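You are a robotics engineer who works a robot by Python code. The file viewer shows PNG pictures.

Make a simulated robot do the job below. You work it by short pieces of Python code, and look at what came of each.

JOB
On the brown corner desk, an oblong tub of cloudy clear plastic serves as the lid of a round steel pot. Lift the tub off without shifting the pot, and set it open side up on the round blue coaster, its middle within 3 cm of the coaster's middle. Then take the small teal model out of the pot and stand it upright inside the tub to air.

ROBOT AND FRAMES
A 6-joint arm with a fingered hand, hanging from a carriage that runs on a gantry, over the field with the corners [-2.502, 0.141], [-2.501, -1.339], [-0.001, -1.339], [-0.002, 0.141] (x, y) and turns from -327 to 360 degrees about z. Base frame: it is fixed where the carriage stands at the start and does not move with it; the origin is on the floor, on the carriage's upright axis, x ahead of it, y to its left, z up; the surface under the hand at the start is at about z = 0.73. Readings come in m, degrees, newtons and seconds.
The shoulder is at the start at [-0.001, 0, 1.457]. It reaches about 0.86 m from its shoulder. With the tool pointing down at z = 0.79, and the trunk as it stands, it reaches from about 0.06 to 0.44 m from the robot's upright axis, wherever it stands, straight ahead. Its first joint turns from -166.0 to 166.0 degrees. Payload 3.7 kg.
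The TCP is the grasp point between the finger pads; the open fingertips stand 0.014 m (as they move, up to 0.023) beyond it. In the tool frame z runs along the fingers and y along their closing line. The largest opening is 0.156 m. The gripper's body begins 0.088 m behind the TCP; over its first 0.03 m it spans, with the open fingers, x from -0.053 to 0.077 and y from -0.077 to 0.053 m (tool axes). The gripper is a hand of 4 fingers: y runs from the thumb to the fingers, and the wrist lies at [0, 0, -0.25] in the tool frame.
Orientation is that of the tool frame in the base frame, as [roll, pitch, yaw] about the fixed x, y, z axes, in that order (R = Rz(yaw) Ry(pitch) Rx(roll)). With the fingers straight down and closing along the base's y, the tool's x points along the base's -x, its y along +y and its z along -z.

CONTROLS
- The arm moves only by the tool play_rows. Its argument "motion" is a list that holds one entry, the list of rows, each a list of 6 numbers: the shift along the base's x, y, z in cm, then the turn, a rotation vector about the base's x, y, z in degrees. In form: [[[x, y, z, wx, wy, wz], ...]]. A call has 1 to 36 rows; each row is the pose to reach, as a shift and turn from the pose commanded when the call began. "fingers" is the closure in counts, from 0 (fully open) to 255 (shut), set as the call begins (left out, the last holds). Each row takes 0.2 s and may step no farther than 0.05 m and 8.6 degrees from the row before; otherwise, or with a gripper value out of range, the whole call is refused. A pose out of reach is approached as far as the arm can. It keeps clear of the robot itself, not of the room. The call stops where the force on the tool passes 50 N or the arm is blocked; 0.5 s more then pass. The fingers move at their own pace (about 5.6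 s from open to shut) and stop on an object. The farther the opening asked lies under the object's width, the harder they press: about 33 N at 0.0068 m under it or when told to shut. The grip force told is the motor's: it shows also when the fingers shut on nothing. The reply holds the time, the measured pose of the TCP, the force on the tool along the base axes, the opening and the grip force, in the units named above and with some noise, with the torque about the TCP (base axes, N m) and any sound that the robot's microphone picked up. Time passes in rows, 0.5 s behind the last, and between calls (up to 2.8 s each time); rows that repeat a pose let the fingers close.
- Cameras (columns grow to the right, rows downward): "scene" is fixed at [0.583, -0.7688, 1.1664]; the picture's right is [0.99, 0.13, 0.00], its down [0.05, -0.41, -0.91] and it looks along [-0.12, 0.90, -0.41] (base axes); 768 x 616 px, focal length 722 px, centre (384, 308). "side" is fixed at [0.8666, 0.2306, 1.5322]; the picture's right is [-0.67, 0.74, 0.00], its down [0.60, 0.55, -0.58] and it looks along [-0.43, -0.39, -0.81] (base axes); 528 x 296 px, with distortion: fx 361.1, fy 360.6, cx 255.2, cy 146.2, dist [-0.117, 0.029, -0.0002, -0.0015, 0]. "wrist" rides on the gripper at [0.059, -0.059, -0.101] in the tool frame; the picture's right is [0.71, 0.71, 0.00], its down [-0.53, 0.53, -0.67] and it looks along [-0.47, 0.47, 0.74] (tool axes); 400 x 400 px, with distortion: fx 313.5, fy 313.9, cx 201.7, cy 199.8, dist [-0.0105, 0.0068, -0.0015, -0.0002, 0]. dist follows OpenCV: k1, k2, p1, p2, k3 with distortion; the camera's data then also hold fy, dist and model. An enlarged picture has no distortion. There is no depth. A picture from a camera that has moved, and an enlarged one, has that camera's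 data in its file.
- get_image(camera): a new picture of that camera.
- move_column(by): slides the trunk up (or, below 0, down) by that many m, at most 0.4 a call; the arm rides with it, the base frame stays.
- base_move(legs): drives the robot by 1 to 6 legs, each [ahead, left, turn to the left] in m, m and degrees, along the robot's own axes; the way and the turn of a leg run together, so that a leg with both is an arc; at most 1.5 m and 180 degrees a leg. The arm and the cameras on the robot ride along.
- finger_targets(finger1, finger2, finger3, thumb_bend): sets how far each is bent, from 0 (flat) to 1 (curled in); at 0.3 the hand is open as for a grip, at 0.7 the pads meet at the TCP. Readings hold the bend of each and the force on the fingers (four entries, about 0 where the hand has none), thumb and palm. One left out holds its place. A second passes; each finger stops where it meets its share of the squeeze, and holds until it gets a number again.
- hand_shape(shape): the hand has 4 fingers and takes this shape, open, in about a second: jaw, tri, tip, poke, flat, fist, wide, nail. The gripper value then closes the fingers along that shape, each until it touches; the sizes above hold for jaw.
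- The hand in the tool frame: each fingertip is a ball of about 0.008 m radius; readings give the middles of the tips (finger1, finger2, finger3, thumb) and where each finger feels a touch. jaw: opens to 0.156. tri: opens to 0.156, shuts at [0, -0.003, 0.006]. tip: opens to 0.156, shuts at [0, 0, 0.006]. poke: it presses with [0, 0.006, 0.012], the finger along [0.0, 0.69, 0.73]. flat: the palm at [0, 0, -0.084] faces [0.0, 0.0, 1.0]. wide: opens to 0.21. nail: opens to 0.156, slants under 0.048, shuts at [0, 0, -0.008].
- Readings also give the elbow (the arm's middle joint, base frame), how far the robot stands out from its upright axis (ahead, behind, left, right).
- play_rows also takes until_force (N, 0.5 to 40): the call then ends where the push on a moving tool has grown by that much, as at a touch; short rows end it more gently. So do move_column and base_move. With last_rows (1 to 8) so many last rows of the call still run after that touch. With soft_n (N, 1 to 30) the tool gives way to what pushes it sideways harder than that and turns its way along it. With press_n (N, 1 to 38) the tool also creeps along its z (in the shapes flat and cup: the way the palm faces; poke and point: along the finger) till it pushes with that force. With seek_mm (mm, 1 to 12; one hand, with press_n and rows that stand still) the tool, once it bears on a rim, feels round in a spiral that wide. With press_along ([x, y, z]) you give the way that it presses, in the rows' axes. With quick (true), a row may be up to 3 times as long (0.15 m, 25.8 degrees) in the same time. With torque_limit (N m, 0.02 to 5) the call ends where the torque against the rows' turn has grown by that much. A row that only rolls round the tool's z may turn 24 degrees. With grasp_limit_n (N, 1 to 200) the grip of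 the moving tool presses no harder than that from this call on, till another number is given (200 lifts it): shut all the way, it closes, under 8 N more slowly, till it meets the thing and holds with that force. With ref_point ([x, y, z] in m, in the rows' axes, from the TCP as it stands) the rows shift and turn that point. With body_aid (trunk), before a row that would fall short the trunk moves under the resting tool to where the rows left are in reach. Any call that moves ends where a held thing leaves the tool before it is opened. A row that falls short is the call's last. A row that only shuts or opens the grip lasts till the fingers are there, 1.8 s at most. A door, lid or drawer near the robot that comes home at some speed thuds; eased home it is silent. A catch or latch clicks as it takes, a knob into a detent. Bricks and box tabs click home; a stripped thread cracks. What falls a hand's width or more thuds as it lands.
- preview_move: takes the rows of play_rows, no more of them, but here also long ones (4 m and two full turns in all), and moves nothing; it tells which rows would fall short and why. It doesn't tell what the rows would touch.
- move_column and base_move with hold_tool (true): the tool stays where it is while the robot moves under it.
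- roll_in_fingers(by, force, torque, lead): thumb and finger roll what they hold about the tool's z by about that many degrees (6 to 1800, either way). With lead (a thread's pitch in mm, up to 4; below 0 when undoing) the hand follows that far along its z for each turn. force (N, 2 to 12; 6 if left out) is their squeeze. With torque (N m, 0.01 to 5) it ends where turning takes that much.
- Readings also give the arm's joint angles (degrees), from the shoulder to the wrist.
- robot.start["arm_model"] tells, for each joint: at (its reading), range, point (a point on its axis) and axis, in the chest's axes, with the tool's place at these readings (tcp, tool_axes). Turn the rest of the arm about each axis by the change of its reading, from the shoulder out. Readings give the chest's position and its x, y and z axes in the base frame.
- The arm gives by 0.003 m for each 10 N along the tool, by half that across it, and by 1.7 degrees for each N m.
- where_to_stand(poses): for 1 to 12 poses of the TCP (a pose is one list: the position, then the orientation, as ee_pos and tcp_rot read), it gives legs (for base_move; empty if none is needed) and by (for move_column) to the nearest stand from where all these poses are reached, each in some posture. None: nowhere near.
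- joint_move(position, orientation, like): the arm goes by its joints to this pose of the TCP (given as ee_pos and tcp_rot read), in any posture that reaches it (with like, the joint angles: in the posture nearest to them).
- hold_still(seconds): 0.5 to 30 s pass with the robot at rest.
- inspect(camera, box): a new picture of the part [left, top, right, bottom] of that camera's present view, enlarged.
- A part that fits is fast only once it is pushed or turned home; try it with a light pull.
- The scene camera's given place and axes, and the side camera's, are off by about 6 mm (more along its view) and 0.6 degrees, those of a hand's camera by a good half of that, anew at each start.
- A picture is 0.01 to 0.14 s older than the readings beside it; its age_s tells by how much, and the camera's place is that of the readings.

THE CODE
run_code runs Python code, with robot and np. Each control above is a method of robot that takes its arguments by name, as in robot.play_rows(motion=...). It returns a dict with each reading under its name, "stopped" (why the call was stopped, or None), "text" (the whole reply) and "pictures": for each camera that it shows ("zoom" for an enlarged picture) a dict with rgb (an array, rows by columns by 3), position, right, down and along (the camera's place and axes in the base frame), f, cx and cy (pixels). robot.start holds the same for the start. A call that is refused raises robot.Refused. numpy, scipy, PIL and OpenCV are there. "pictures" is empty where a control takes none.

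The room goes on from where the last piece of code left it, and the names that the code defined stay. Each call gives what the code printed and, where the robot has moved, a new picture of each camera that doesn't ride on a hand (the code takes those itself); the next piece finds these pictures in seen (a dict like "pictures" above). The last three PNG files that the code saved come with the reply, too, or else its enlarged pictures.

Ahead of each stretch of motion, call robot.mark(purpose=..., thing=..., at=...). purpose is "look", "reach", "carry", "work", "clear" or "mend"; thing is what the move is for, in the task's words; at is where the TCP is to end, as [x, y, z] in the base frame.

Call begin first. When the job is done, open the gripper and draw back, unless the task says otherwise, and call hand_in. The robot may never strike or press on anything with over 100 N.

Request:
begin()

```text
The code runs in /workdir/runs/start0.
t: 0.0
ee_pos: [0.4699, 0.1943, 1.0533]
tcp_rot: [180.0, 0.0, 180.0]
contact_force: [0.1, -0.5, 0.4]
moment: [0.0, 0.01, 0.01]
finger_gap: 0.1558
grip_force: 0.0
shape: jaw
bend: [0.3, 0.3, 0.3, 0.3]
finger forces: [0.1, 0.0, 0.0, 0.0, 0.0, 0.0]
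fingertips: [[0.0856, -0.0006, 0.0063], [0.0001, 0.0866, 0.0068], [-0.086, 0.0001, 0.0064], [-0.0005, -0.086, 0.0056]]
joint angles: [-22.4, 41.6, 0.0, 72.7, 0.0, -114.2, -67.7]
elbow: [0.2302, 0.0975, 1.2257]
trunk travel left (down, up): [-0.524, 0.155]
robot x, y, heading: [-0.0002, 0.003, 0.1]
stands out: [0.565, 0.094, 0.288, 0.094]
chest position: [-0.0016, 0.0003, 1.4571]
chest axes: [[1.0, 0.0, 0.0], [0.0, 1.0, 0.0], [0.0, 0.0, 1.0]]
at 0 s; pictures: scene, side
```

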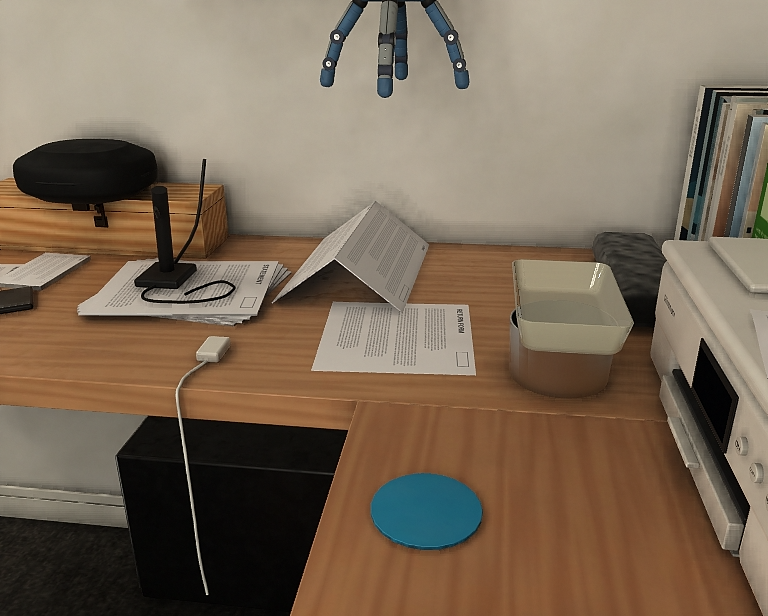

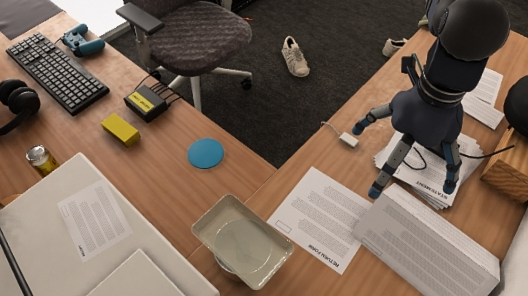

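```python
import numpy as np, json
from PIL import Image
s=robot.start
for k,v in s.items():
    if k not in('pictures','text'): print(k,v)
for k,p in s['pictures'].items():
    print(k,{a:b for a,b in p.items() if a!='rgb'})
z1=robot.inspect(camera='scene',box=[480,240,660,410])['pictures']['zoom']
z2=robot.inspect(camera='side',box=[180,180,310,296])['pictures']['zoom']
w=robot.get_image(camera='wrist')['pictures']['wrist']
Image.fromarray(z1['rgb']).save('z1.png');Image.fromarray(z2['rgb']).save('z2.png');Image.fromarray(w['rgb']).save('w.png')
for p in (z1,z2,w): print(p['rgb'].shape,{a:b for a,b in p.items() if a!='rgb'})
```

```text
stopped None
t 0.0
ee_pos [0.4699, 0.1943, 1.0533]
tcp_rot [180.0, 0.0, 180.0]
contact_force [0.1, -0.5, 0.4]
moment [0.0, 0.01, 0.01]
finger_gap 0.1558
grip_force 0.0
shape jaw
bend [0.3, 0.3, 0.3, 0.3]
finger forces [0.1, 0.0, 0.0, 0.0, 0.0, 0.0]
fingertips [[0.0856, -0.0006, 0.0063], [0.0001, 0.0866, 0.0068], [-0.086, 0.0001, 0.0064], [-0.0005, -0.086, 0.0056]]
joint angles [-22.4, 41.6, 0.0, 72.7, 0.0, -114.2, -67.7]
elbow [0.2302, 0.0975, 1.2257]
trunk travel left (down, up) [-0.524, 0.155]
robot x, y, heading [-0.0002, 0.003, 0.1]
stands out [0.565, 0.094, 0.288, 0.094]
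chest position [-0.0016, 0.0003, 1.4571]
chest axes [[1.0, 0.0, 0.0], [0.0, 1.0, 0.0], [0.0, 0.0, 1.0]]
arm_model {'at': [-22.36, 41.58, 0.0, 72.66, 0.04, -114.24, -67.69], 'range': [[-164.0, 164.0], [-66.0, 124.0], [0.0, 0.0], [2.0, 147.0], [-84.0, 84.0], [-115.0, 115.0], [-172.0, 172.0]], 'point': [[0.0, 0.0, 0.0984], [0.0, 0.0, 0.0], [0.0625, 0.0257, -0.0761], [0.2326, 0.0957, -0.2305], [0.4082, 0.1679, -0.1835], [0.4699, 0.1932, -0.1535], [0.4699, 0.1933, -0.2235]], 'axis': [[0.0, 0.0, -1.0], [0.3804, -0.9248, 0.0], [0.0, 0.0, 0.0], [0.3804, -0.9248, 0.0], [0.3798, 0.1562, -0.9118], [0.3798, -0.9251, -0.0003], [0.0, 0.0003, -1.0]], 'slides': [False, False, False, False, False, False, False], 'tcp': [0.4699, 0.1933, -0.4038], 'tool_axes': [[-1.0, -0.0002, 0.0], [-0.0002, 1.0, 0.0003], [0.0, 0.0003, -1.0]]}
scene {'position': array([ 0.583 , -0.7688,  1.1664]), 'right': array([0.9911, 0.1332, 0.    ]), 'down': array([ 0.0544, -0.4052, -0.9126]), 'along': array([-0.1215,  0.9045, -0.4088]), 'f': 722.4, 'cx': 384.0, 'cy': 308.0, 'age_s': 0.086}
wrist {'position': array([0.4094, 0.1339, 1.1546]), 'right': array([-0.7073,  0.7069,  0.0008]), 'down': array([0.5255, 0.5251, 0.6694]), 'along': array([ 0.4728,  0.4739, -0.7429]), 'f': 313.5, 'cx': 201.7, 'cy': 199.8, 'fy': 313.9, 'dist': array([-0.0105,  0.0068, -0.0015, -0.0002,  0.    ]), 'model': 'radial', 'age_s': 0.043}
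side {'position': array([0.8666, 0.2306, 1.5322]), 'right': array([-0.6715,  0.741 ,  0.    ]), 'down': array([ 0.6017,  0.5453, -0.5836]), 'along': array([-0.4324, -0.3919, -0.812 ]), 'f': 361.1, 'cx': 255.2, 'cy': 146.2, 'fy': 360.6, 'dist': array([-0.117 ,  0.029 , -0.0002, -0.0015,  0.    ]), 'model': 'radial', 'age_s': 0.067}
(616, 768, 3) {'position': array([ 0.583 , -0.7688,  1.1664]), 'right': array([0.9911, 0.1332, 0.    ]), 'down': array([ 0.0544, -0.4052, -0.9126]), 'along': array([-0.1215,  0.9045, -0.4088]), 'f': 2617.8, 'cx': -290.0, 'cy': 246.4, 'age_s': 0.086}
(296, 528, 3) {'position': array([0.8666, 0.2306, 1.5322]), 'right': array([-0.6715,  0.741 ,  0.    ]), 'down': array([ 0.6017,  0.5453, -0.5836]), 'along': array([-0.4324, -0.3919, -0.812 ]), 'f': 892.1, 'cx': 289.5, 'cy': -83.7, 'age_s': 0.067}
(400, 400, 3) {'position': array([0.4094, 0.1339, 1.1546]), 'right': array([-0.7073,  0.7069,  0.0008]), 'down': array([0.5255, 0.5251, 0.6694]), 'along': array([ 0.4728,  0.4739, -0.7429]), 'f': 313.5, 'cx': 201.7, 'cy': 199.8, 'fy': 313.9, 'dist': array([-0.0105,  0.0068, -0.0015, -0.0002,  0.    ]), 'model': 'radial', 'age_s': 0.043}
at 0 s; pictures: z1.png, z2.png, w.png
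```

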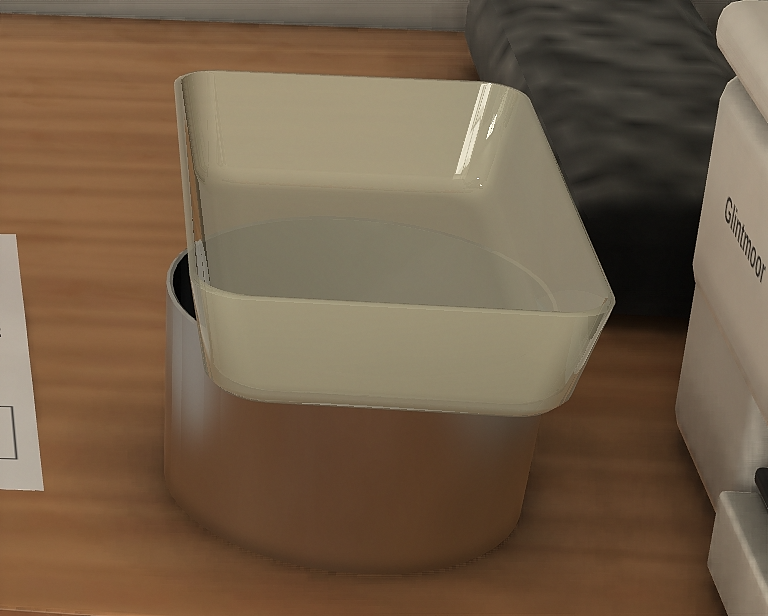

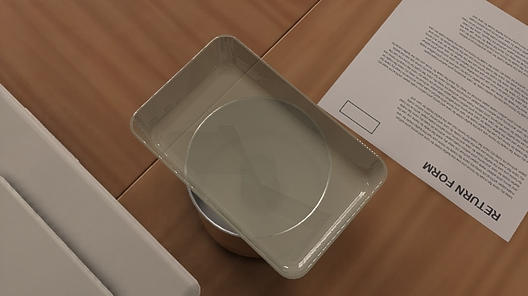

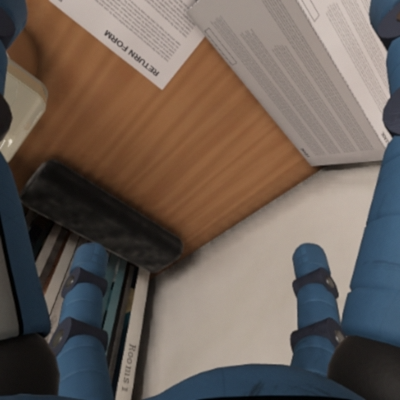

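```python
import cv2
def ray(p,u,v):
    if 'dist' in p:
        K=np.array([[p['f'],0,p['cx']],[0,p.get('fy',p['f']),p['cy']],[0,0,1]])
        x,y=cv2.undistortPoints(np.array([[[u,v]]],float),K,np.array(p['dist'],float))[0,0]
    else: x,y=(u-p['cx'])/p['f'],(v-p['cy'])/p['f']
    d=np.array(p['along'])+x*np.array(p['right'])+y*np.array(p['down'])
    return np.array(p['position']),d/np.linalg.norm(d)
def onz(p,u,v,z):
    o,d=ray(p,u,v); return o+d*(z-o[2])/d[2]
def proj(p,X):
    X=np.atleast_2d(X)-np.array(p['position'])
    z=X@np.array(p['along']);x=X@np.array(p['right'])/z;y=X@np.array(p['down'])/z
    if 'dist' in p:
        k1,k2,p1,p2,k3=p['dist'];r=x*x+y*y;s=1+k1*r+k2*r*r+k3*r**3
        x,y=x*s+2*p1*x*y+p2*(r+2*x*x),y*s+p1*(r+2*y*y)+2*p2*x*y
    return np.c_[p['f']*x+p['cx'],p.get('fy',p['f'])*y+p['cy']]
def tri(*obs):
    A=np.zeros((3,3));b=np.zeros(3);R=[ray(*o) for o in obs]
    for o,d in R:
        M=np.eye(3)-np.outer(d,d);A+=M;b+=M@o
    X=np.linalg.solve(A,b)
    return X,[np.linalg.norm(np.cross(X-o,d)) for o,d in R]
def save(p,name,scale=1):
    im=Image.fromarray(p['rgb']); 
    if scale!=1: im=im.resize((int(im.width*scale),int(im.height*scale)),Image.LANCZOS)
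    im.save(name)
S0=robot.start['pictures']
z3=robot.inspect(camera='side',box=[185,188,305,296])['pictures']['zoom']
z4=robot.inspect(camera='side',box=[165,125,305,205])['pictures']['zoom']
z5=robot.inspect(camera='scene',box=[290,360,530,560])['pictures']['zoom']
save(z3,'z3.png',3);save(z4,'z4.png',2);save(z5,'z5.png')
```

```text
at 0 s; pictures: z3.png, z4.png, z5.png
```

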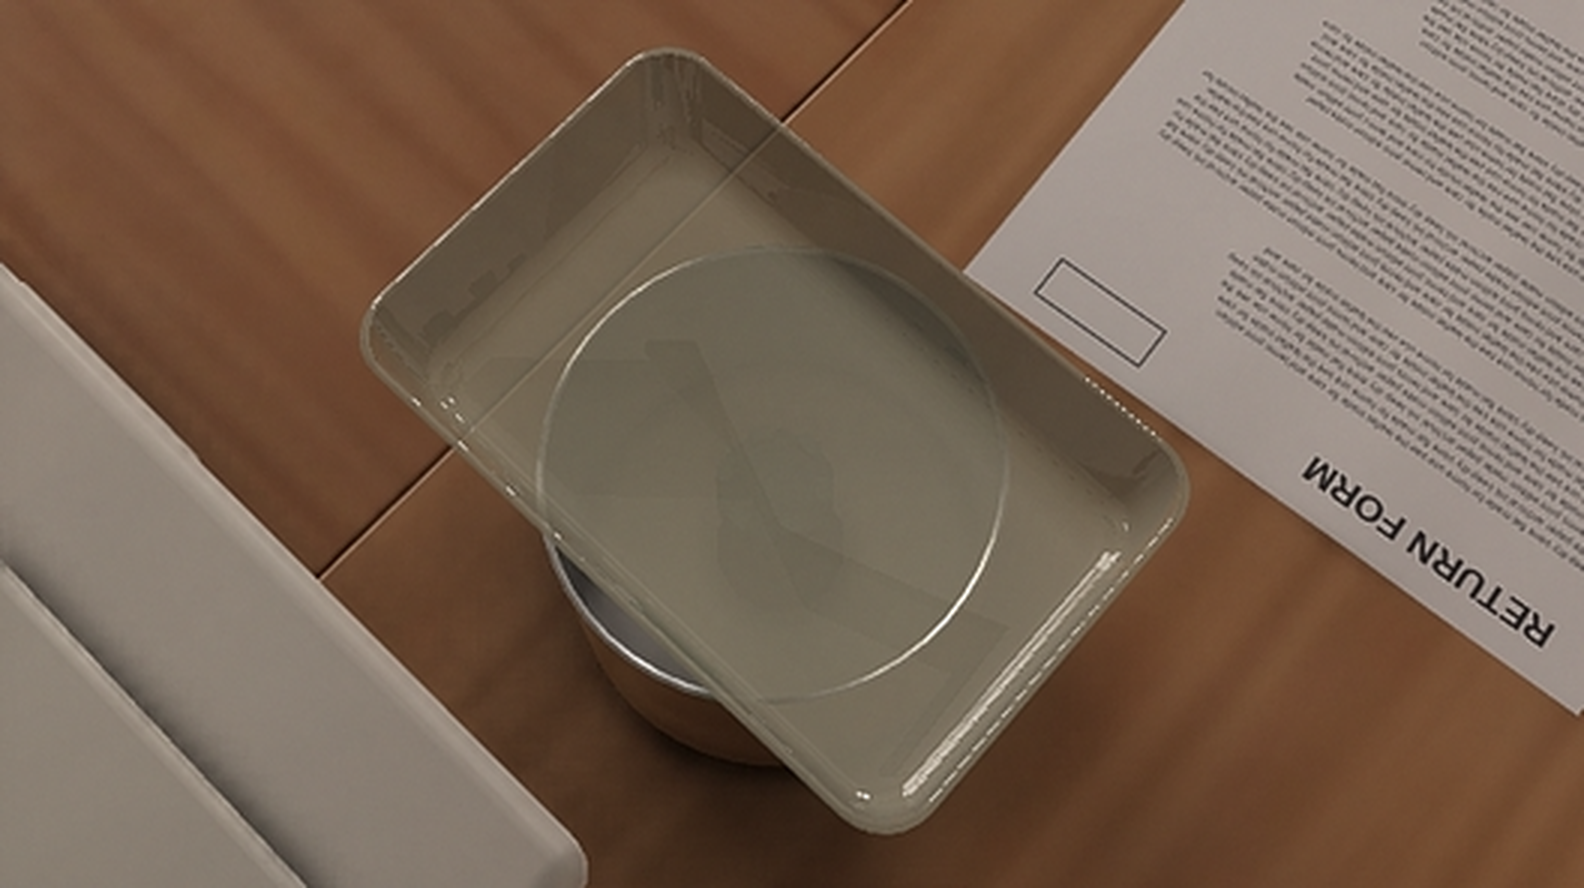

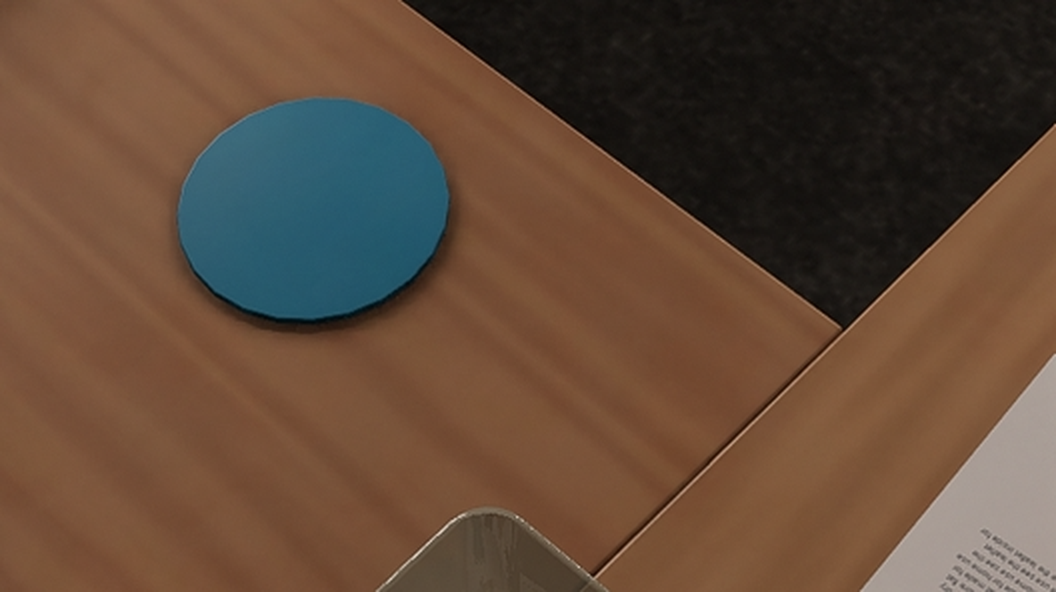

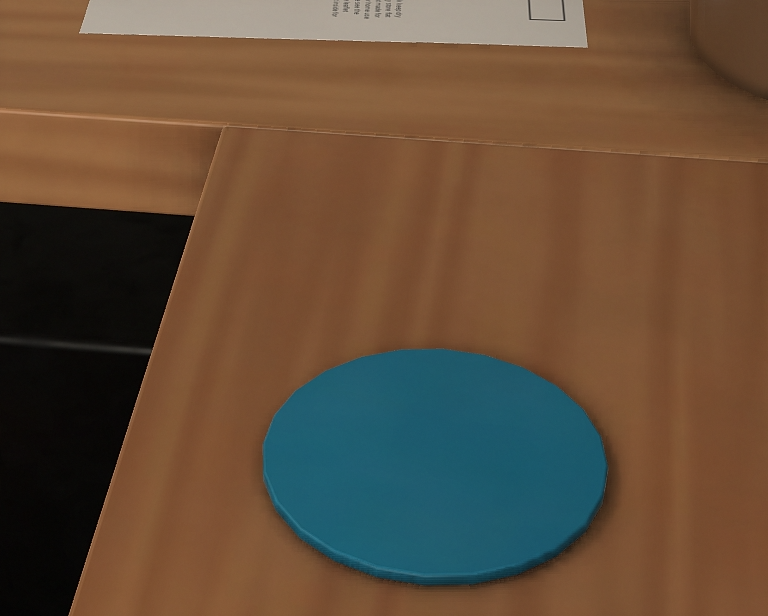

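```python
print('desk corner',tri((z5,223,126),(z4,843/2,328/2)))
print('paper c1',tri((z5,587,47),(z3,965/3,272/3)))
print('paper c2',tri((S0['scene'],469,305),(z3,1580/3,714/3)),tri((S0['scene'],469,305),(w,162,89)),tri((w,162,89),(z3,1580/3,714/3)))
print('coaster',tri((z5,435,460),(z4,314/2,207/2)))
z6=robot.inspect(camera='scene',box=[310,0,480,110])['pictures']['zoom']
z7=robot.inspect(camera='side',box=[335,110,475,210])['pictures']['zoom']
z8=robot.inspect(camera='scene',box=[260,190,500,390])['pictures']['zoom']
from scipy.spatial.transform import Rotation as Rot
def Rm(r): return Rot.from_euler('xyz',r,degrees=True).as_matrix()
def tips(r): return np.array(r['ee_pos'])+np.array(r['fingertips'])@Rm(r['tcp_rot']).T
T=tips(robot.start);print(T)
def draw(p,pts,name,scale=1,lines=()):
    im=cv2.resize(np.ascontiguousarray(p['rgb']),None,fx=scale,fy=scale,interpolation=cv2.INTER_CUBIC)
    if len(pts):
        for u,v in proj(p,pts): cv2.circle(im,(int(round((u+.5)*scale-.5)),int(round((v+.5)*scale-.5))),3,(255,0,0),-1)
    for L in lines:
        cv2.polylines(im,[np.round(((proj(p,L)+.5)*scale-.5)*16).astype(np.int32)],False,(0,255,0),1,cv2.LINE_AA,4)
    Image.fromarray(im).save(name)
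draw(z6,T,'z6.png');draw(z7,T,'z7.png',2);save(z8,'z8.png')
print(proj(z6,T),proj(z7,T)*2)
```

```text
desk corner (array([ 0.45642531, -0.06268088,  0.72865564]), [np.float64(0.0013110645007826825), np.float64(0.0013110645007826942)])
paper c1 (array([0.58912462, 0.01314944, 0.73045225]), [np.float64(0.002565558582163571), np.float64(0.002565558582163621)])
paper c2 (array([0.57477365, 0.22179946, 0.73238021]), [np.float64(0.0029475747672230864), np.float64(0.002947574767223154)]) (array([0.57526793, 0.22075465, 0.73050598]), [np.float64(0.0024757694142265763), np.float64(0.0024757694142267033)]) (array([0.57184587, 0.22104407, 0.73186278]), [np.float64(0.0012180066761068927), np.float64(0.001218006676106924)])
coaster (array([ 0.54886358, -0.24072303,  0.72942628]), [np.float64(0.0026371076905898666), np.float64(0.002637107690589786)])
[[0.3843 0.1937 1.047 ]
 [0.4698 0.2809 1.0465]
 [0.5559 0.1944 1.0469]
 [0.4704 0.1083 1.0477]]
[[ 96.5736417  381.88650858]
 [423.37916075 352.93400019]
 [692.8474265  392.14426837]
 [354.25835774 425.49667893]] [[627.91215514 124.23186735]
 [781.37600978 482.48026705]
 [331.81113547 500.80747004]
 [232.62757409 139.63797032]]
at 0 s; pictures: z6.png, z7.png, z8.png
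```

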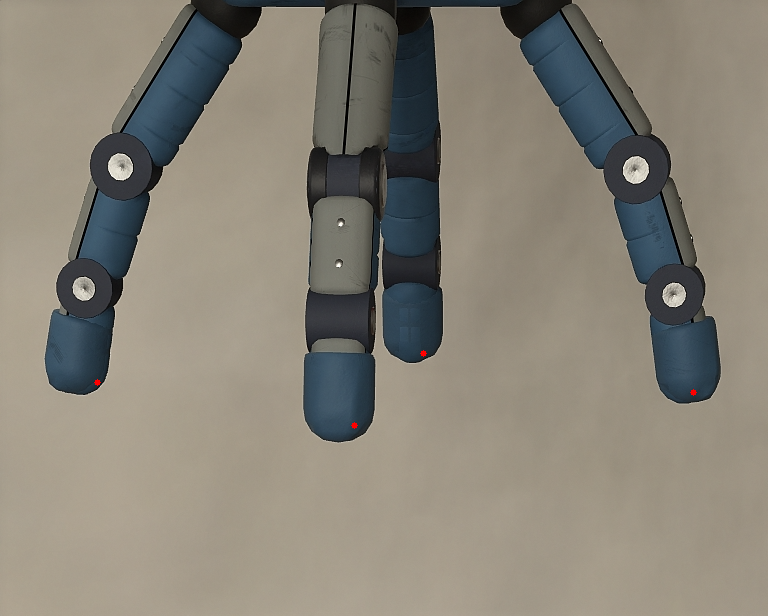

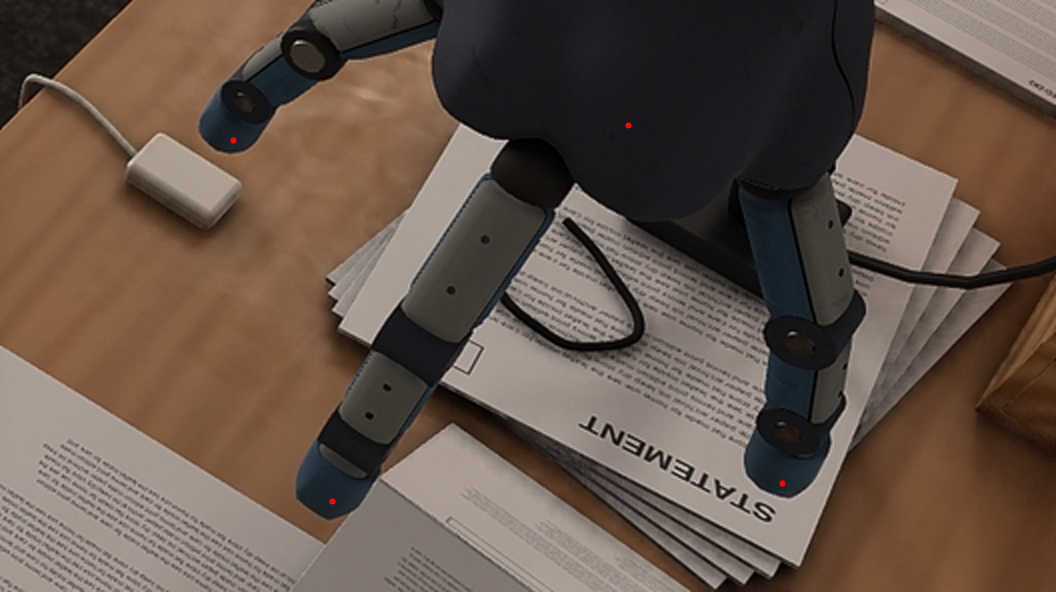

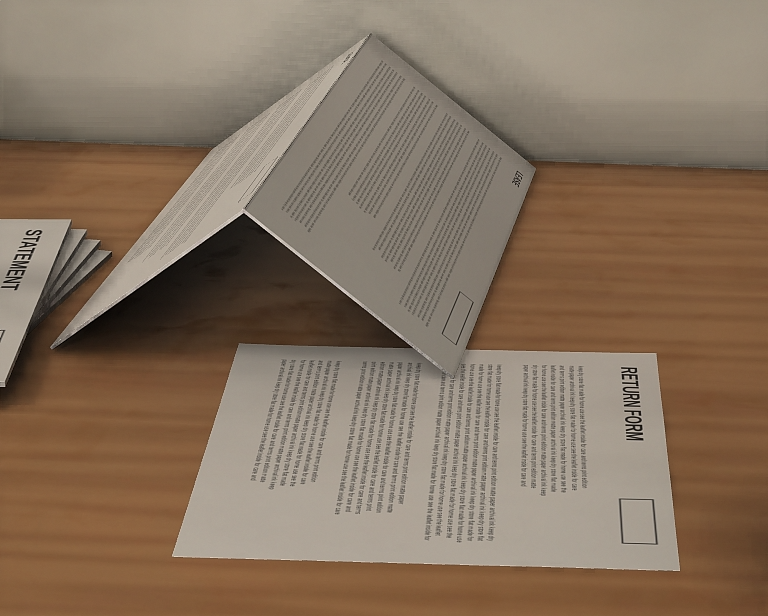

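```python
from scipy.optimize import least_squares
def corr(p,c):
    q=dict(p);R=Rot.from_rotvec(c[3:]).as_matrix()
    q['position']=np.array(p['position'])+c[:3]
    for k in('right','down','along'): q[k]=R@np.array(p[k])
    return q
h=lambda u,v,s:((u+.5)/s-.5,(v+.5)/s-.5)
known=[('scene',z6,(79,364),T[0]),('scene',z6,(412,335),T[1]),('scene',z6,(688,373),T[2]),('scene',z6,(339,409),T[3]),
 ('side',z7,h(228,125,2),T[3]),('side',z7,h(328,487,2),T[2]),('side',z7,h(779,465,2),T[1])]
free=[[('scene',z5,(223,126)),('side',z4,h(843,328,2))],
 [('scene',z5,(587,47)),('side',z3,h(964,273,3))],
 [('scene',z8,(657,353)),('side',z3,h(1580,714,3)),('wrist',w,(162,89))],
 [('scene',z8,(172,556)),('side',S0['side'],(311.5,166))]]
names=['scene','side','wrist']
def ang(p,uv,X):
    o,d=ray(p,*uv);e=X-o;e=e-d*(e@d);return [e@p['right'],e@p['down']]
def res(x):
    C={n:x[6*i:6*i+6] for i,n in enumerate(names)};r=[]
    for n in names:
        s=.55 if n=='wrist' else 1
        r+=list(C[n][:3]/(.004*s))+list(C[n][3:]/np.radians(.4*s))
    for n,p,uv,X in known: r+=list(np.array(ang(corr(p,C[n]),uv,X))/.0012)
    zt=x[18];r.append((zt-.73)/.004)
    for i,ob in enumerate(free):
        X=np.r_[x[19+2*i:21+2*i],zt]
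        for n,p,uv in ob: r+=list(np.array(ang(corr(p,C[n]),uv,X))/(.0008 if p['f']>600 else .002))
    return np.array(r)
x0=np.r_[np.zeros(18),.73,np.concatenate([onz(o[0][1],*o[0][2],.73)[:2] for o in free])]
sol=least_squares(res,x0,x_scale=.01);CC={n:sol.x[6*i:6*i+6] for i,n in enumerate(names)}
np.set_printoptions(precision=4,suppress=True)
print(CC,sol.x[18:],sol.fun.round(1))
Z1=corr(z1,CC['scene']);Z3=corr(z3,CC['side']);Z4=corr(z4,CC['side']);Z5=corr(z5,CC['scene'])
def rrect(cx,cy,z,a,b,r,th,n=12):
    P=[]
    for k,(sx,sy) in enumerate([(1,1),(-1,1),(-1,-1),(1,-1)]):
        for t in np.linspace(k*np.pi/2,(k+1)*np.pi/2,n): P.append([sx*(a-r)+r*np.cos(t),sy*(b-r)+r*np.sin(t)])
    P=np.array(P+P[:1]);c,s=np.cos(th),np.sin(th)
    return np.c_[cx+c*P[:,0]-s*P[:,1],cy+s*P[:,0]+c*P[:,1],np.full(len(P),z)]
def circ(cx,cy,z,r):
    t=np.linspace(0,2*np.pi,100);return np.c_[cx+r*np.cos(t),cy+r*np.sin(t),np.full(100,z)]
def pd(p,L,uv):
    Q=proj(p,L);A=Q[:-1];B=Q[1:];out=[]
    for q in np.array(uv,float):
        t=np.clip(((q-A)*(B-A)).sum(1)/(((B-A)**2).sum(1)+1e-12),0,1);E=q-(A+t[:,None]*(B-A));d=np.linalg.norm(E,axis=1);i=d.argmin()
        D=(B-A)[i];out.append(d[i]*np.sign(D[0]*E[i,1]-D[1]*E[i,0]))
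    return np.array(out)*np.linalg.norm(L.mean(0)-p['position'])/p['f']*1000
H=lambda L,s:[h(u,v,s) for u,v in L]
rim1=[(200,70),(300,73),(400,77),(490,82),(525,93),(560,175),(600,268),(614,300),(590,315),(500,310),(400,305),(300,299),(230,294),(175,82),(182,180)]
rim3=H([(665,46),(620,65),(500,182),(385,295),(360,340),(380,380),(550,538),(700,683),(840,815),(885,834),(935,812),(1050,675),(1175,530),(1190,490),(1165,440),(965,272),(790,128),(710,64)],3)
f=least_squares(lambda x:np.r_[pd(Z1,rrect(*x),rim1),pd(Z3,rrect(*x),rim3)],[.7,.03,.85,.06,.09,.015,0],x_scale=.01);tub=f.x;print('tub',tub,np.degrees(tub[6]),f.fun.round(1))
pot3=H([(537,480),(560,375),(640,285),(780,243),(900,280),(985,370),(1008,470),(980,580),(900,665),(780,703),(680,690),(600,635),(555,560)],3)
pot1=[(167,280),(175,260),(185,250),(175,303),(195,322),(330,216),(450,236),(520,265)]
f=least_squares(lambda x:np.r_[pd(Z1,circ(*x),pot1),pd(Z3,circ(*x),pot3)],[.7,.03,.81,.065],x_scale=.01);pot=f.x;print('pot',pot,f.fun.round(1))
c5=[(263,455),(430,348),(607,462),(440,577),(310,378),(550,382),(320,545),(565,535)]
c4=H([(178,215),(320,97),(449,200),(305,318),(225,130),(410,120),(215,290),(410,275)],2)
f=least_squares(lambda x:np.r_[pd(Z5,circ(*x),c5),pd(Z4,circ(*x),c4)],[.55,-.24,.735,.05],x_scale=.01);coa=f.x;print('coaster',coa,f.fun.round(1))
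bot1=[(260,401),(400,409),(520,416),(560,405),(215,383),(250,189),(400,193)]
f=least_squares(lambda x:pd(Z1,rrect(tub[0],tub[1],pot[2],x[0],x[1],.012,tub[6]),bot1),[.05,.08],x_scale=.01);print('bottom',f.x,f.fun.round(1));bt=f.x
L=[rrect(*tub),circ(*pot),circ(pot[0],pot[1],sol.x[18],pot[3]),rrect(tub[0],tub[1],pot[2],bt[0],bt[1],.012,tub[6])]
draw(Z1,[],'a.png',1.5,L);draw(Z3,[],'b.png',2.5,L)
```

```text
{'scene': array([ 0.0015,  0.007 , -0.0023, -0.0043,  0.0066, -0.0017]), 'side': array([ 0.001 ,  0.0029,  0.0027, -0.0038, -0.0073, -0.0059]), 'wrist': array([ 0.0008,  0.0008,  0.0005,  0.0012, -0.0013,  0.0002])} [ 0.7269  0.4584 -0.062   0.591   0.013   0.5767  0.2233  0.3898 -0.0004] [ 0.4  1.7 -0.6 -0.6  0.9 -0.2  0.2  0.7  0.7 -0.5 -1.  -0.8  0.4  0.4
  0.2  0.3 -0.4  0.   1.   0.6  0.3  0.1 -0.8 -0.2  0.7 -0.2  0.5  0.6
  0.6 -0.4 -0.1 -0.4 -0.8  0.3 -0.5 -0.  -0.5 -0.4 -0.2 -0.4  0.3 -0.7
 -0.  -0.4  0.4  0.   0.6  0.2  0.5  0.7 -0.1]
tub [ 0.6895  0.0302  0.8382  0.0602  0.0952  0.0145 -0.0001] -0.00370331700737173 [-0.7 -0.5 -0.6 -0.8  0.2  0.3  0.7  1.6  1.1 -0.  -0.  -0.4 -0.8 -1.2
 -1.   0.3  0.6  0.  -0.7 -0.7 -0.6 -1.  -0.3 -0.2 -0.6  0.3  0.1  0.7
  0.1  0.1  0.8  0.8  0.5]
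pot [0.6894 0.0297 0.7981 0.0617] [-0.6 -0.9 -0.9 -0.5 -0.8 -0.2 -0.7  0.  -0.1  0.6  0.7  0.9  0.2  0.7
  0.6  0.7  0.3 -0.2  0.4 -0.1 -1. ]
coaster [ 0.5496 -0.241   0.7309  0.05  ] [-1.  -0.1  1.7  0.8 -0.2  0.3  0.2  0.1 -0.8 -0.3  0.6 -0.6 -0.5  1.3
 -0.9 -0.7]
bottom [0.0518 0.082 ] [-0.   0.1  0.3  1.5 -2.6 -0.1  0.8]
at 0 s; pictures: a.png, b.png
```

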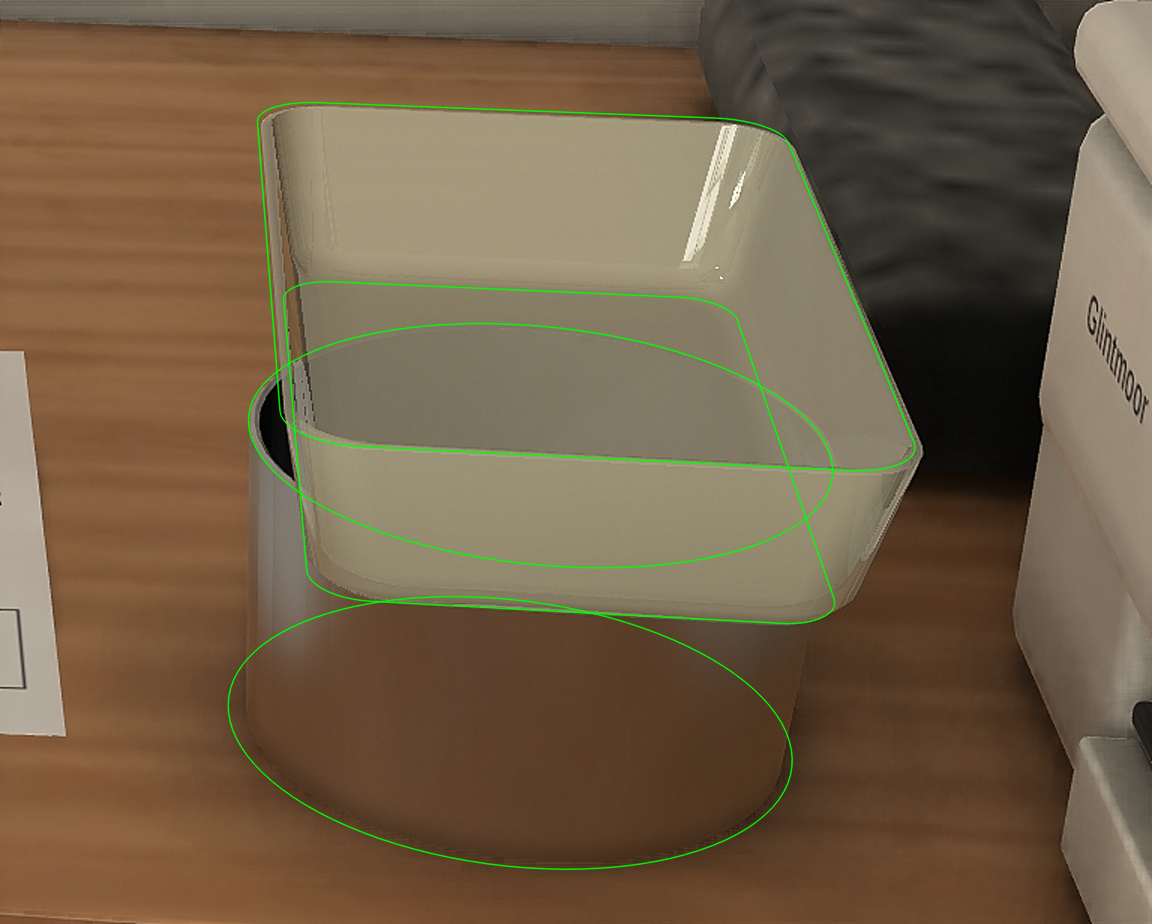

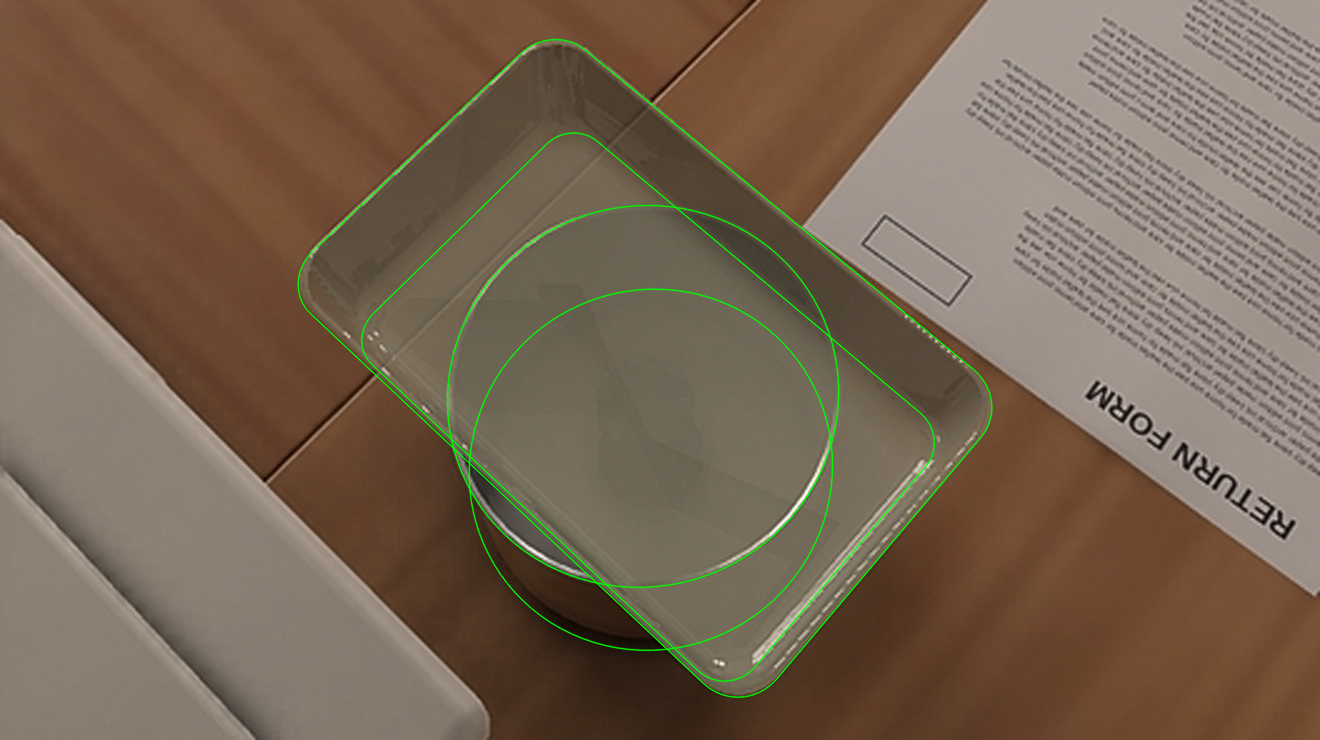

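```python
ZT=0.7275
acc=[];
for i in range(6):
    p=robot.inspect(camera='side',box=[205,222,280,272])['pictures']['zoom'];acc.append(p['rgb'].astype(float))
m=np.mean(acc,0);c=m[100:220,200:330];lo=np.percentile(c,1,axis=(0,1))-4;hi=np.percentile(c,99,axis=(0,1))+4
q=dict(p);q['rgb']=(np.clip((m-lo)/(hi-lo),0,1)*255).astype(np.uint8);save(q,'a.png',2)
p9=corr(robot.inspect(camera='scene',box=[560,200,768,480])['pictures']['zoom'],CC['scene']);save(p9,'b.png')
SC=corr(S0['scene'],CC['scene']);SD=corr(S0['side'],CC['side'])
print('printer top corner',tri((SC,664,243),(Z3,*h(585,870,3))))
print('printer foot',onz(SC,660,395,ZT),onz(SC,745,610,ZT))
def pose(tilt,yaw,az=0):
    # fingers down, rolled by yaw about the vertical, then leaned outward by tilt toward azimuth az
    ax=np.array([np.sin(np.radians(az)),-np.cos(np.radians(az)),0])
    return Rot.from_rotvec(ax*np.radians(tilt))*Rot.from_euler('z',yaw,degrees=True)*Rot.from_euler('xyz',[180,0,180],degrees=True)
eul=lambda R:[float(a) for a in R.as_euler('xyz',degrees=True)]
for P in ([[.632,.03,.82]+eul(pose(10,45))],[[.632,.03,.82]+eul(pose(10,-45))],[[.632,.03,.82]+eul(pose(10,90))],[[.69,.03,.77]+eul(pose(0,0))],[[.69,.03,.77]+eul(pose(22,0))]):
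    print(P,robot.where_to_stand(poses=P)['text'])
```

```text
printer top corner (array([0.8028, 0.0835, 0.8805]), [np.float64(0.001130430747508122), np.float64(0.0011304307475079097)])
printer foot [ 0.8025 -0.0091  0.7275] [ 0.7998 -0.3245  0.7275]
[[0.632, 0.03, 0.82, -172.8929238895535, 7.053022130283176, -134.5614514132577]] legs: None
by: None
[[0.632, 0.03, 0.82, 172.8929238895535, 7.053022130283188, 134.5614514132577]] legs: None
by: None
[[0.632, 0.03, 0.82, -170.0, 0.0, -90.0]] legs: None
by: None
[[0.69, 0.03, 0.77, 180.0, 0.0, 180.0]] legs: None
by: None
[[0.69, 0.03, 0.77, 180.0, 22.000000000000007, 180.0]] legs: None
by: None
at 0 s; pictures: scene, side, a.png, b.png
```

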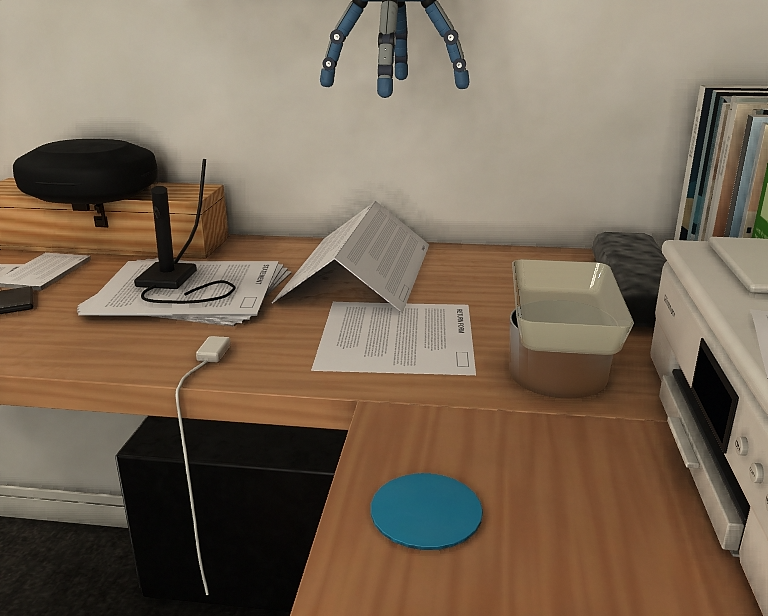

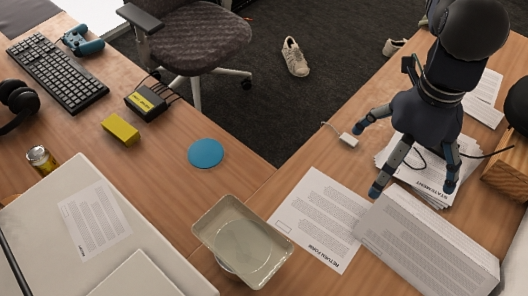

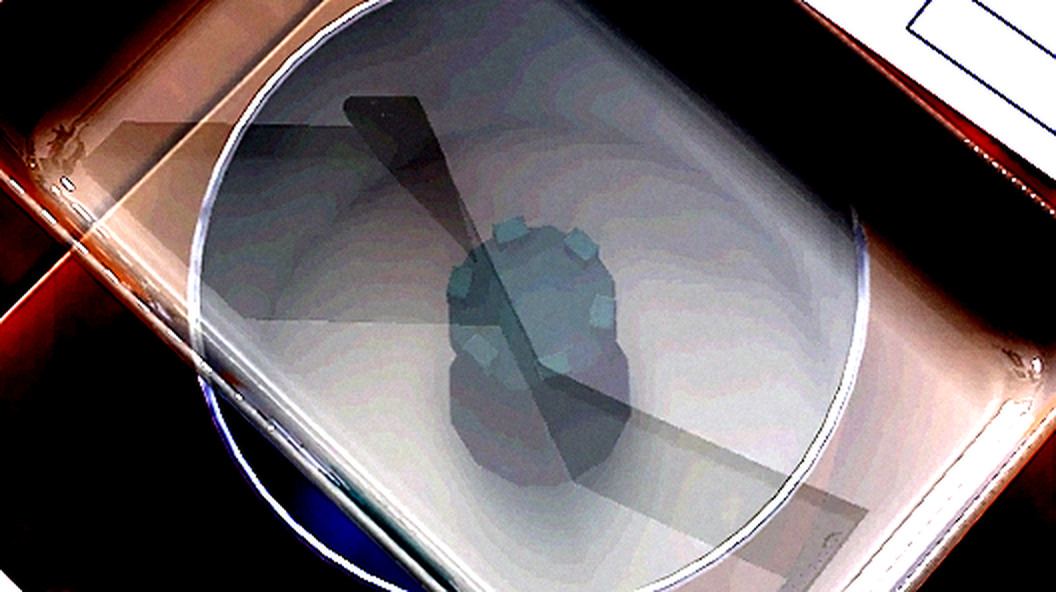

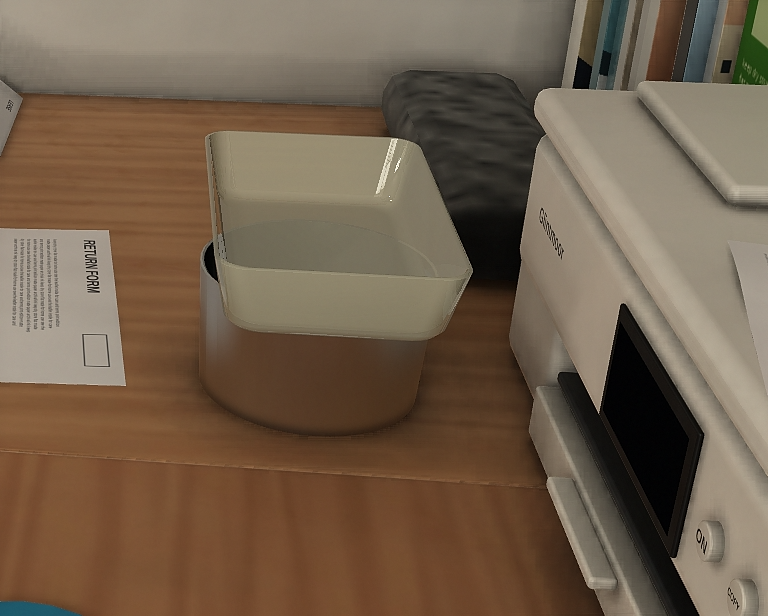

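```python
for x,z in((.632,.82),(.69,.78),(.55,.76),(.49,.76)):
    for t in (0,10,15,20,25,30,35,40,50):
        r=robot.where_to_stand(poses=[[x,.03,z]+eul(pose(t,0))])
        print(x,z,t,r['legs'],r['by'])
def row(p0,R0,p,R):
    return [float(a) for a in np.r_[(np.array(p)-p0)*100,np.degrees((R*R0.inv()).as_rotvec())]]
p0=np.array(robot.start['ee_pos']);R0=pose(0,0)
for x,t in((.632,8),(.632,10),(.632,12),(.632,15),(.69,20),(.69,22),(.69,25),(.69,28)):
    r=robot.preview_move(motion=[[row(p0,R0,[x,.03,1.21],pose(t,0))]])
    print(x,t,r['text'])
```

```text
0.632 0.82 0 None None
0.632 0.82 10 None None
0.632 0.82 15 [] -0.4
0.632 0.82 20 [] -0.4
0.632 0.82 25 [] -0.4
0.632 0.82 30 [] -0.4
0.632 0.82 35 [] -0.4
0.632 0.82 40 [] -0.4
0.632 0.82 50 [] -0.3
0.69 0.78 0 None None
0.69 0.78 10 None None
0.69 0.78 15 None None
0.69 0.78 20 None None
0.69 0.78 25 None None
0.69 0.78 30 [] -0.4
0.69 0.78 35 [] -0.4
0.69 0.78 40 [] -0.5
0.69 0.78 50 [] -0.5
0.55 0.76 0 [] -0.4
0.55 0.76 10 [] -0.3
0.55 0.76 15 [] -0.3
0.55 0.76 20 [] -0.4
0.55 0.76 25 [] -0.3
0.55 0.76 30 [] -0.3
0.55 0.76 35 [] -0.3
0.55 0.76 40 [] -0.3
0.55 0.76 50 [] -0.3
0.49 0.76 0 [] -0.2
0.49 0.76 10 [] -0.3
0.49 0.76 15 [] -0.3
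0.49 0.76 20 [] -0.2
0.49 0.76 25 [] -0.2
0.49 0.76 30 [] -0.2
0.49 0.76 35 [] -0.2
0.49 0.76 40 [] -0.2
0.49 0.76 50 [] -0.2
0.632 8 every row is in reach
fingertips at the last pose, as now bent (base frame): [[0.546, 0.029, 1.192], [0.631, 0.115, 1.204], [0.717, 0.029, 1.216], [0.631, -0.057, 1.204]]
0.632 10 every row is in reach
fingertips at the last pose, as now bent (base frame): [[0.547, 0.029, 1.189], [0.632, 0.115, 1.204], [0.716, 0.029, 1.219], [0.632, -0.057, 1.204]]
0.632 12 every row is in reach
fingertips at the last pose, as now bent (base frame): [[0.548, 0.029, 1.186], [0.632, 0.115, 1.204], [0.716, 0.029, 1.222], [0.632, -0.057, 1.204]]
0.632 15 every row is in reach
fingertips at the last pose, as now bent (base frame): [[0.549, 0.029, 1.182], [0.632, 0.115, 1.204], [0.715, 0.029, 1.226], [0.632, -0.057, 1.204]]
0.69 20 would fall short: row 1 (row 1: the arm is stretched; short by 0.037 m and 2.0 degrees; another posture of the arm reaches the last pose; with body_aid the robot looks for a place from which the rows are in reach)
fingertips at the last pose, as now bent (base frame): [[0.61, 0.029, 1.175], [0.691, 0.115, 1.204], [0.771, 0.029, 1.234], [0.691, -0.057, 1.204]]
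0.69 22 would fall short: row 1 (row 1: the arm is stretched; short by 0.023 m and 1.0 degrees; another posture of the arm reaches the last pose; with body_aid the robot looks for a place from which the rows are in reach)
fingertips at the last pose, as now bent (base frame): [[0.611, 0.029, 1.172], [0.691, 0.115, 1.204], [0.771, 0.029, 1.237], [0.691, -0.057, 1.204]]
0.69 25 would fall short: row 1 (row 1: the arm can't take that pose from this posture; short by 0.013 m and 1.0 degrees; another posture of the arm reaches the last pose; with body_aid the robot looks for a place from which the rows are in reach)
fingertips at the last pose, as now bent (base frame): [[0.613, 0.029, 1.168], [0.691, 0.115, 1.204], [0.769, 0.029, 1.241], [0.691, -0.057, 1.204]]
0.69 28 would fall short: row 1 (row 1: the arm can't take that pose from this posture; short by 0.014 m and 1.0 degrees; another posture of the arm reaches the last pose; with body_aid the robot looks for a place from which the rows are in reach)
fingertips at the last pose, as now bent (base frame): [[0.615, 0.029, 1.164], [0.691, 0.115, 1.205], [0.767, 0.029, 1.245], [0.691, -0.057, 1.205]]
at 0 s; pictures: scene, side
```

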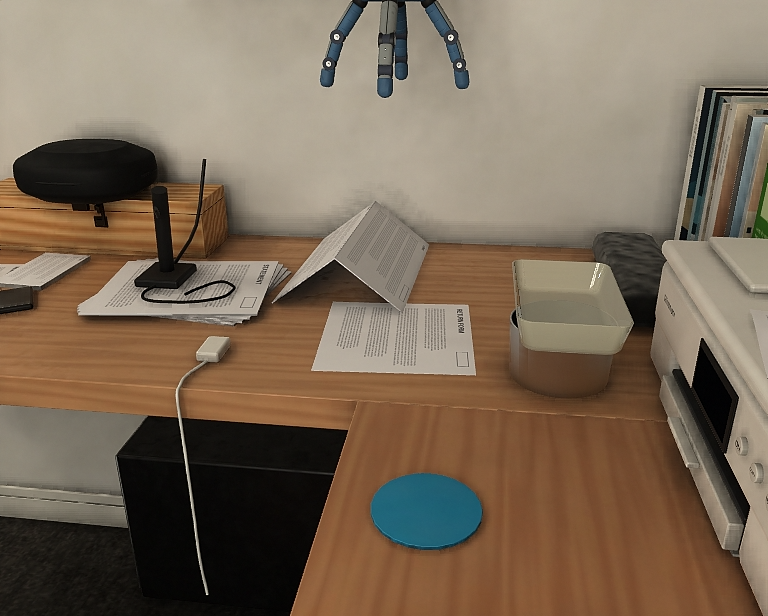

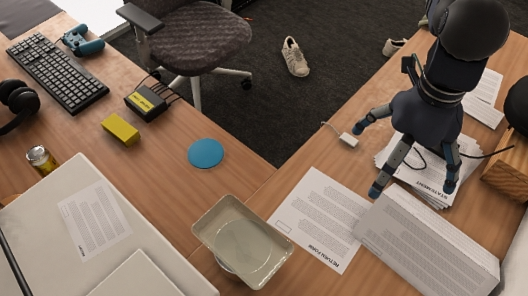

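```python
pa=corr(robot.inspect(camera='scene',box=[505,290,645,370])['pictures']['zoom'],CC['scene'])
L=[rrect(*tub)]+[rrect(tub[0],tub[1],tub[2]-d,tub[3]-d*np.tan(np.radians(8)),tub[4]-d*np.tan(np.radians(12)),.014,0) for d in (.017,.034)]
draw(pa,[],'a.png',2,L)
SH=np.array([-0.001,0.0005])
def az(p): return np.degrees(np.arctan2(p[1]-SH[1],p[0]-SH[0]))
def arm(p,tilt,zs):
    r=np.hypot(*(np.array(p[:2])-SH))-.2503*np.sin(np.radians(tilt));dz=p[2]+.2503*np.cos(np.radians(tilt))-zs;d=np.hypot(r,dz)
    a=np.degrees(np.arccos(min(1,(d*d+.2678**2-.3412**2)/(2*d*.2678))))
    return round(d,4),round(-(114.24+a+np.degrees(np.arctan2(dz,r))-16.71-tilt),1)
from scipy.interpolate import PchipInterpolator
def path(c0,ways,n,wts=None):
    # states: x,y,z,tilt,yaw ; smooth path, the lean always in the arm's plane
    W=np.array([c0]+list(ways),float)
    seg=np.linalg.norm(np.diff(W[:,:3],axis=0),axis=1)+1e-4
    if wts is not None: seg=np.array(wts,float)
    s=np.r_[0,np.cumsum(seg)];f=PchipInterpolator(s/s[-1],W)
    u=np.arange(1,n+1)/n;u=u*u*(3-2*u)*.8+.2*u
    S=f(u);Ra=pose(c0[3],c0[4],az(c0))
    return [row(np.array(c0[:3]),Ra,q[:3],pose(q[3],q[4],az(q))) for q in S],S
cur=[.4695,.1938,1.0533,0,0]
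goal=[.6225,.030,1.135,11,-90]
rows,S=path(cur,[goal],18)
print([arm(q[:3],q[3],1.457) for q in S])
print(robot.preview_move(motion=[rows])['text'])
r2,S2=path(cur,[goal,[.632,.03,1.085,11,-90]],30)
print(robot.preview_move(motion=[r2])['text'],arm(S2[-1][:3],11,1.457))
for t in (20,21,22,23,25):
    r2,S2=path(cur,[goal,[.69,.03,1.2,t,-90]],30)
    print(t,robot.preview_move(motion=[r2])['text'][:150],arm(S2[-1][:3],t,1.457))
```

```text
[(np.float64(0.5314), np.float64(-114.1)), (np.float64(0.5317), np.float64(-114.0)), (np.float64(0.5323), np.float64(-113.8)), (np.float64(0.5332), np.float64(-113.5)), (np.float64(0.5347), np.float64(-113.1)), (np.float64(0.5367), np.float64(-112.5)), (np.float64(0.5392), np.float64(-111.8)), (np.float64(0.5424), np.float64(-110.9)), (np.float64(0.5462), np.float64(-109.9)), (np.float64(0.5505), np.float64(-108.7)), (np.float64(0.5551), np.float64(-107.4)), (np.float64(0.5599), np.float64(-105.9)), (np.float64(0.5648), np.float64(-104.4)), (np.float64(0.5694), np.float64(-102.9)), (np.float64(0.5736), np.float64(-101.5)), (np.float64(0.5772), np.float64(-100.2)), (np.float64(0.5799), np.float64(-99.2)), (np.float64(0.5815), np.float64(-98.6))]
every row is in reach
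fingertips at the last pose, as now bent (base frame): [[0.622, 0.116, 1.13], [0.707, 0.03, 1.145], [0.623, -0.056, 1.128], [0.538, 0.03, 1.113]]
every row is in reach
fingertips at the last pose, as now bent (base frame): [[0.632, 0.116, 1.08], [0.716, 0.03, 1.095], [0.632, -0.056, 1.078], [0.548, 0.03, 1.063]] (np.float64(0.5994), np.float64(-85.9))
20 every row is in reach
fingertips at the last pose, as now bent (base frame): [[0.691, 0.116, 1.195], [0.772, 0.029, 1.224], [0.691, -0.056, 1.193], [0 (np.float64(0.6064), np.float64(-81.4))
21 every row is in reach
fingertips at the last pose, as now bent (base frame): [[0.691, 0.116, 1.196], [0.771, 0.029, 1.225], [0.691, -0.056, 1.193], [0 (np.float64(0.6024), np.float64(-83.9))
22 every row is in reach
fingertips at the last pose, as now bent (base frame): [[0.691, 0.116, 1.196], [0.771, 0.029, 1.227], [0.691, -0.056, 1.193], [0 (np.float64(0.5984), np.float64(-85.3))
23 every row is in reach
fingertips at the last pose, as now bent (base frame): [[0.691, 0.116, 1.196], [0.77, 0.029, 1.228], [0.692, -0.056, 1.193], [0. (np.float64(0.5944), np.float64(-86.2))
25 every row is in reach
fingertips at the last pose, as now bent (base frame): [[0.691, 0.116, 1.196], [0.769, 0.029, 1.231], [0.692, -0.056, 1.193], [0 (np.float64(0.5866), np.float64(-87.2))
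at 0 s; pictures: scene, side, a.png
```

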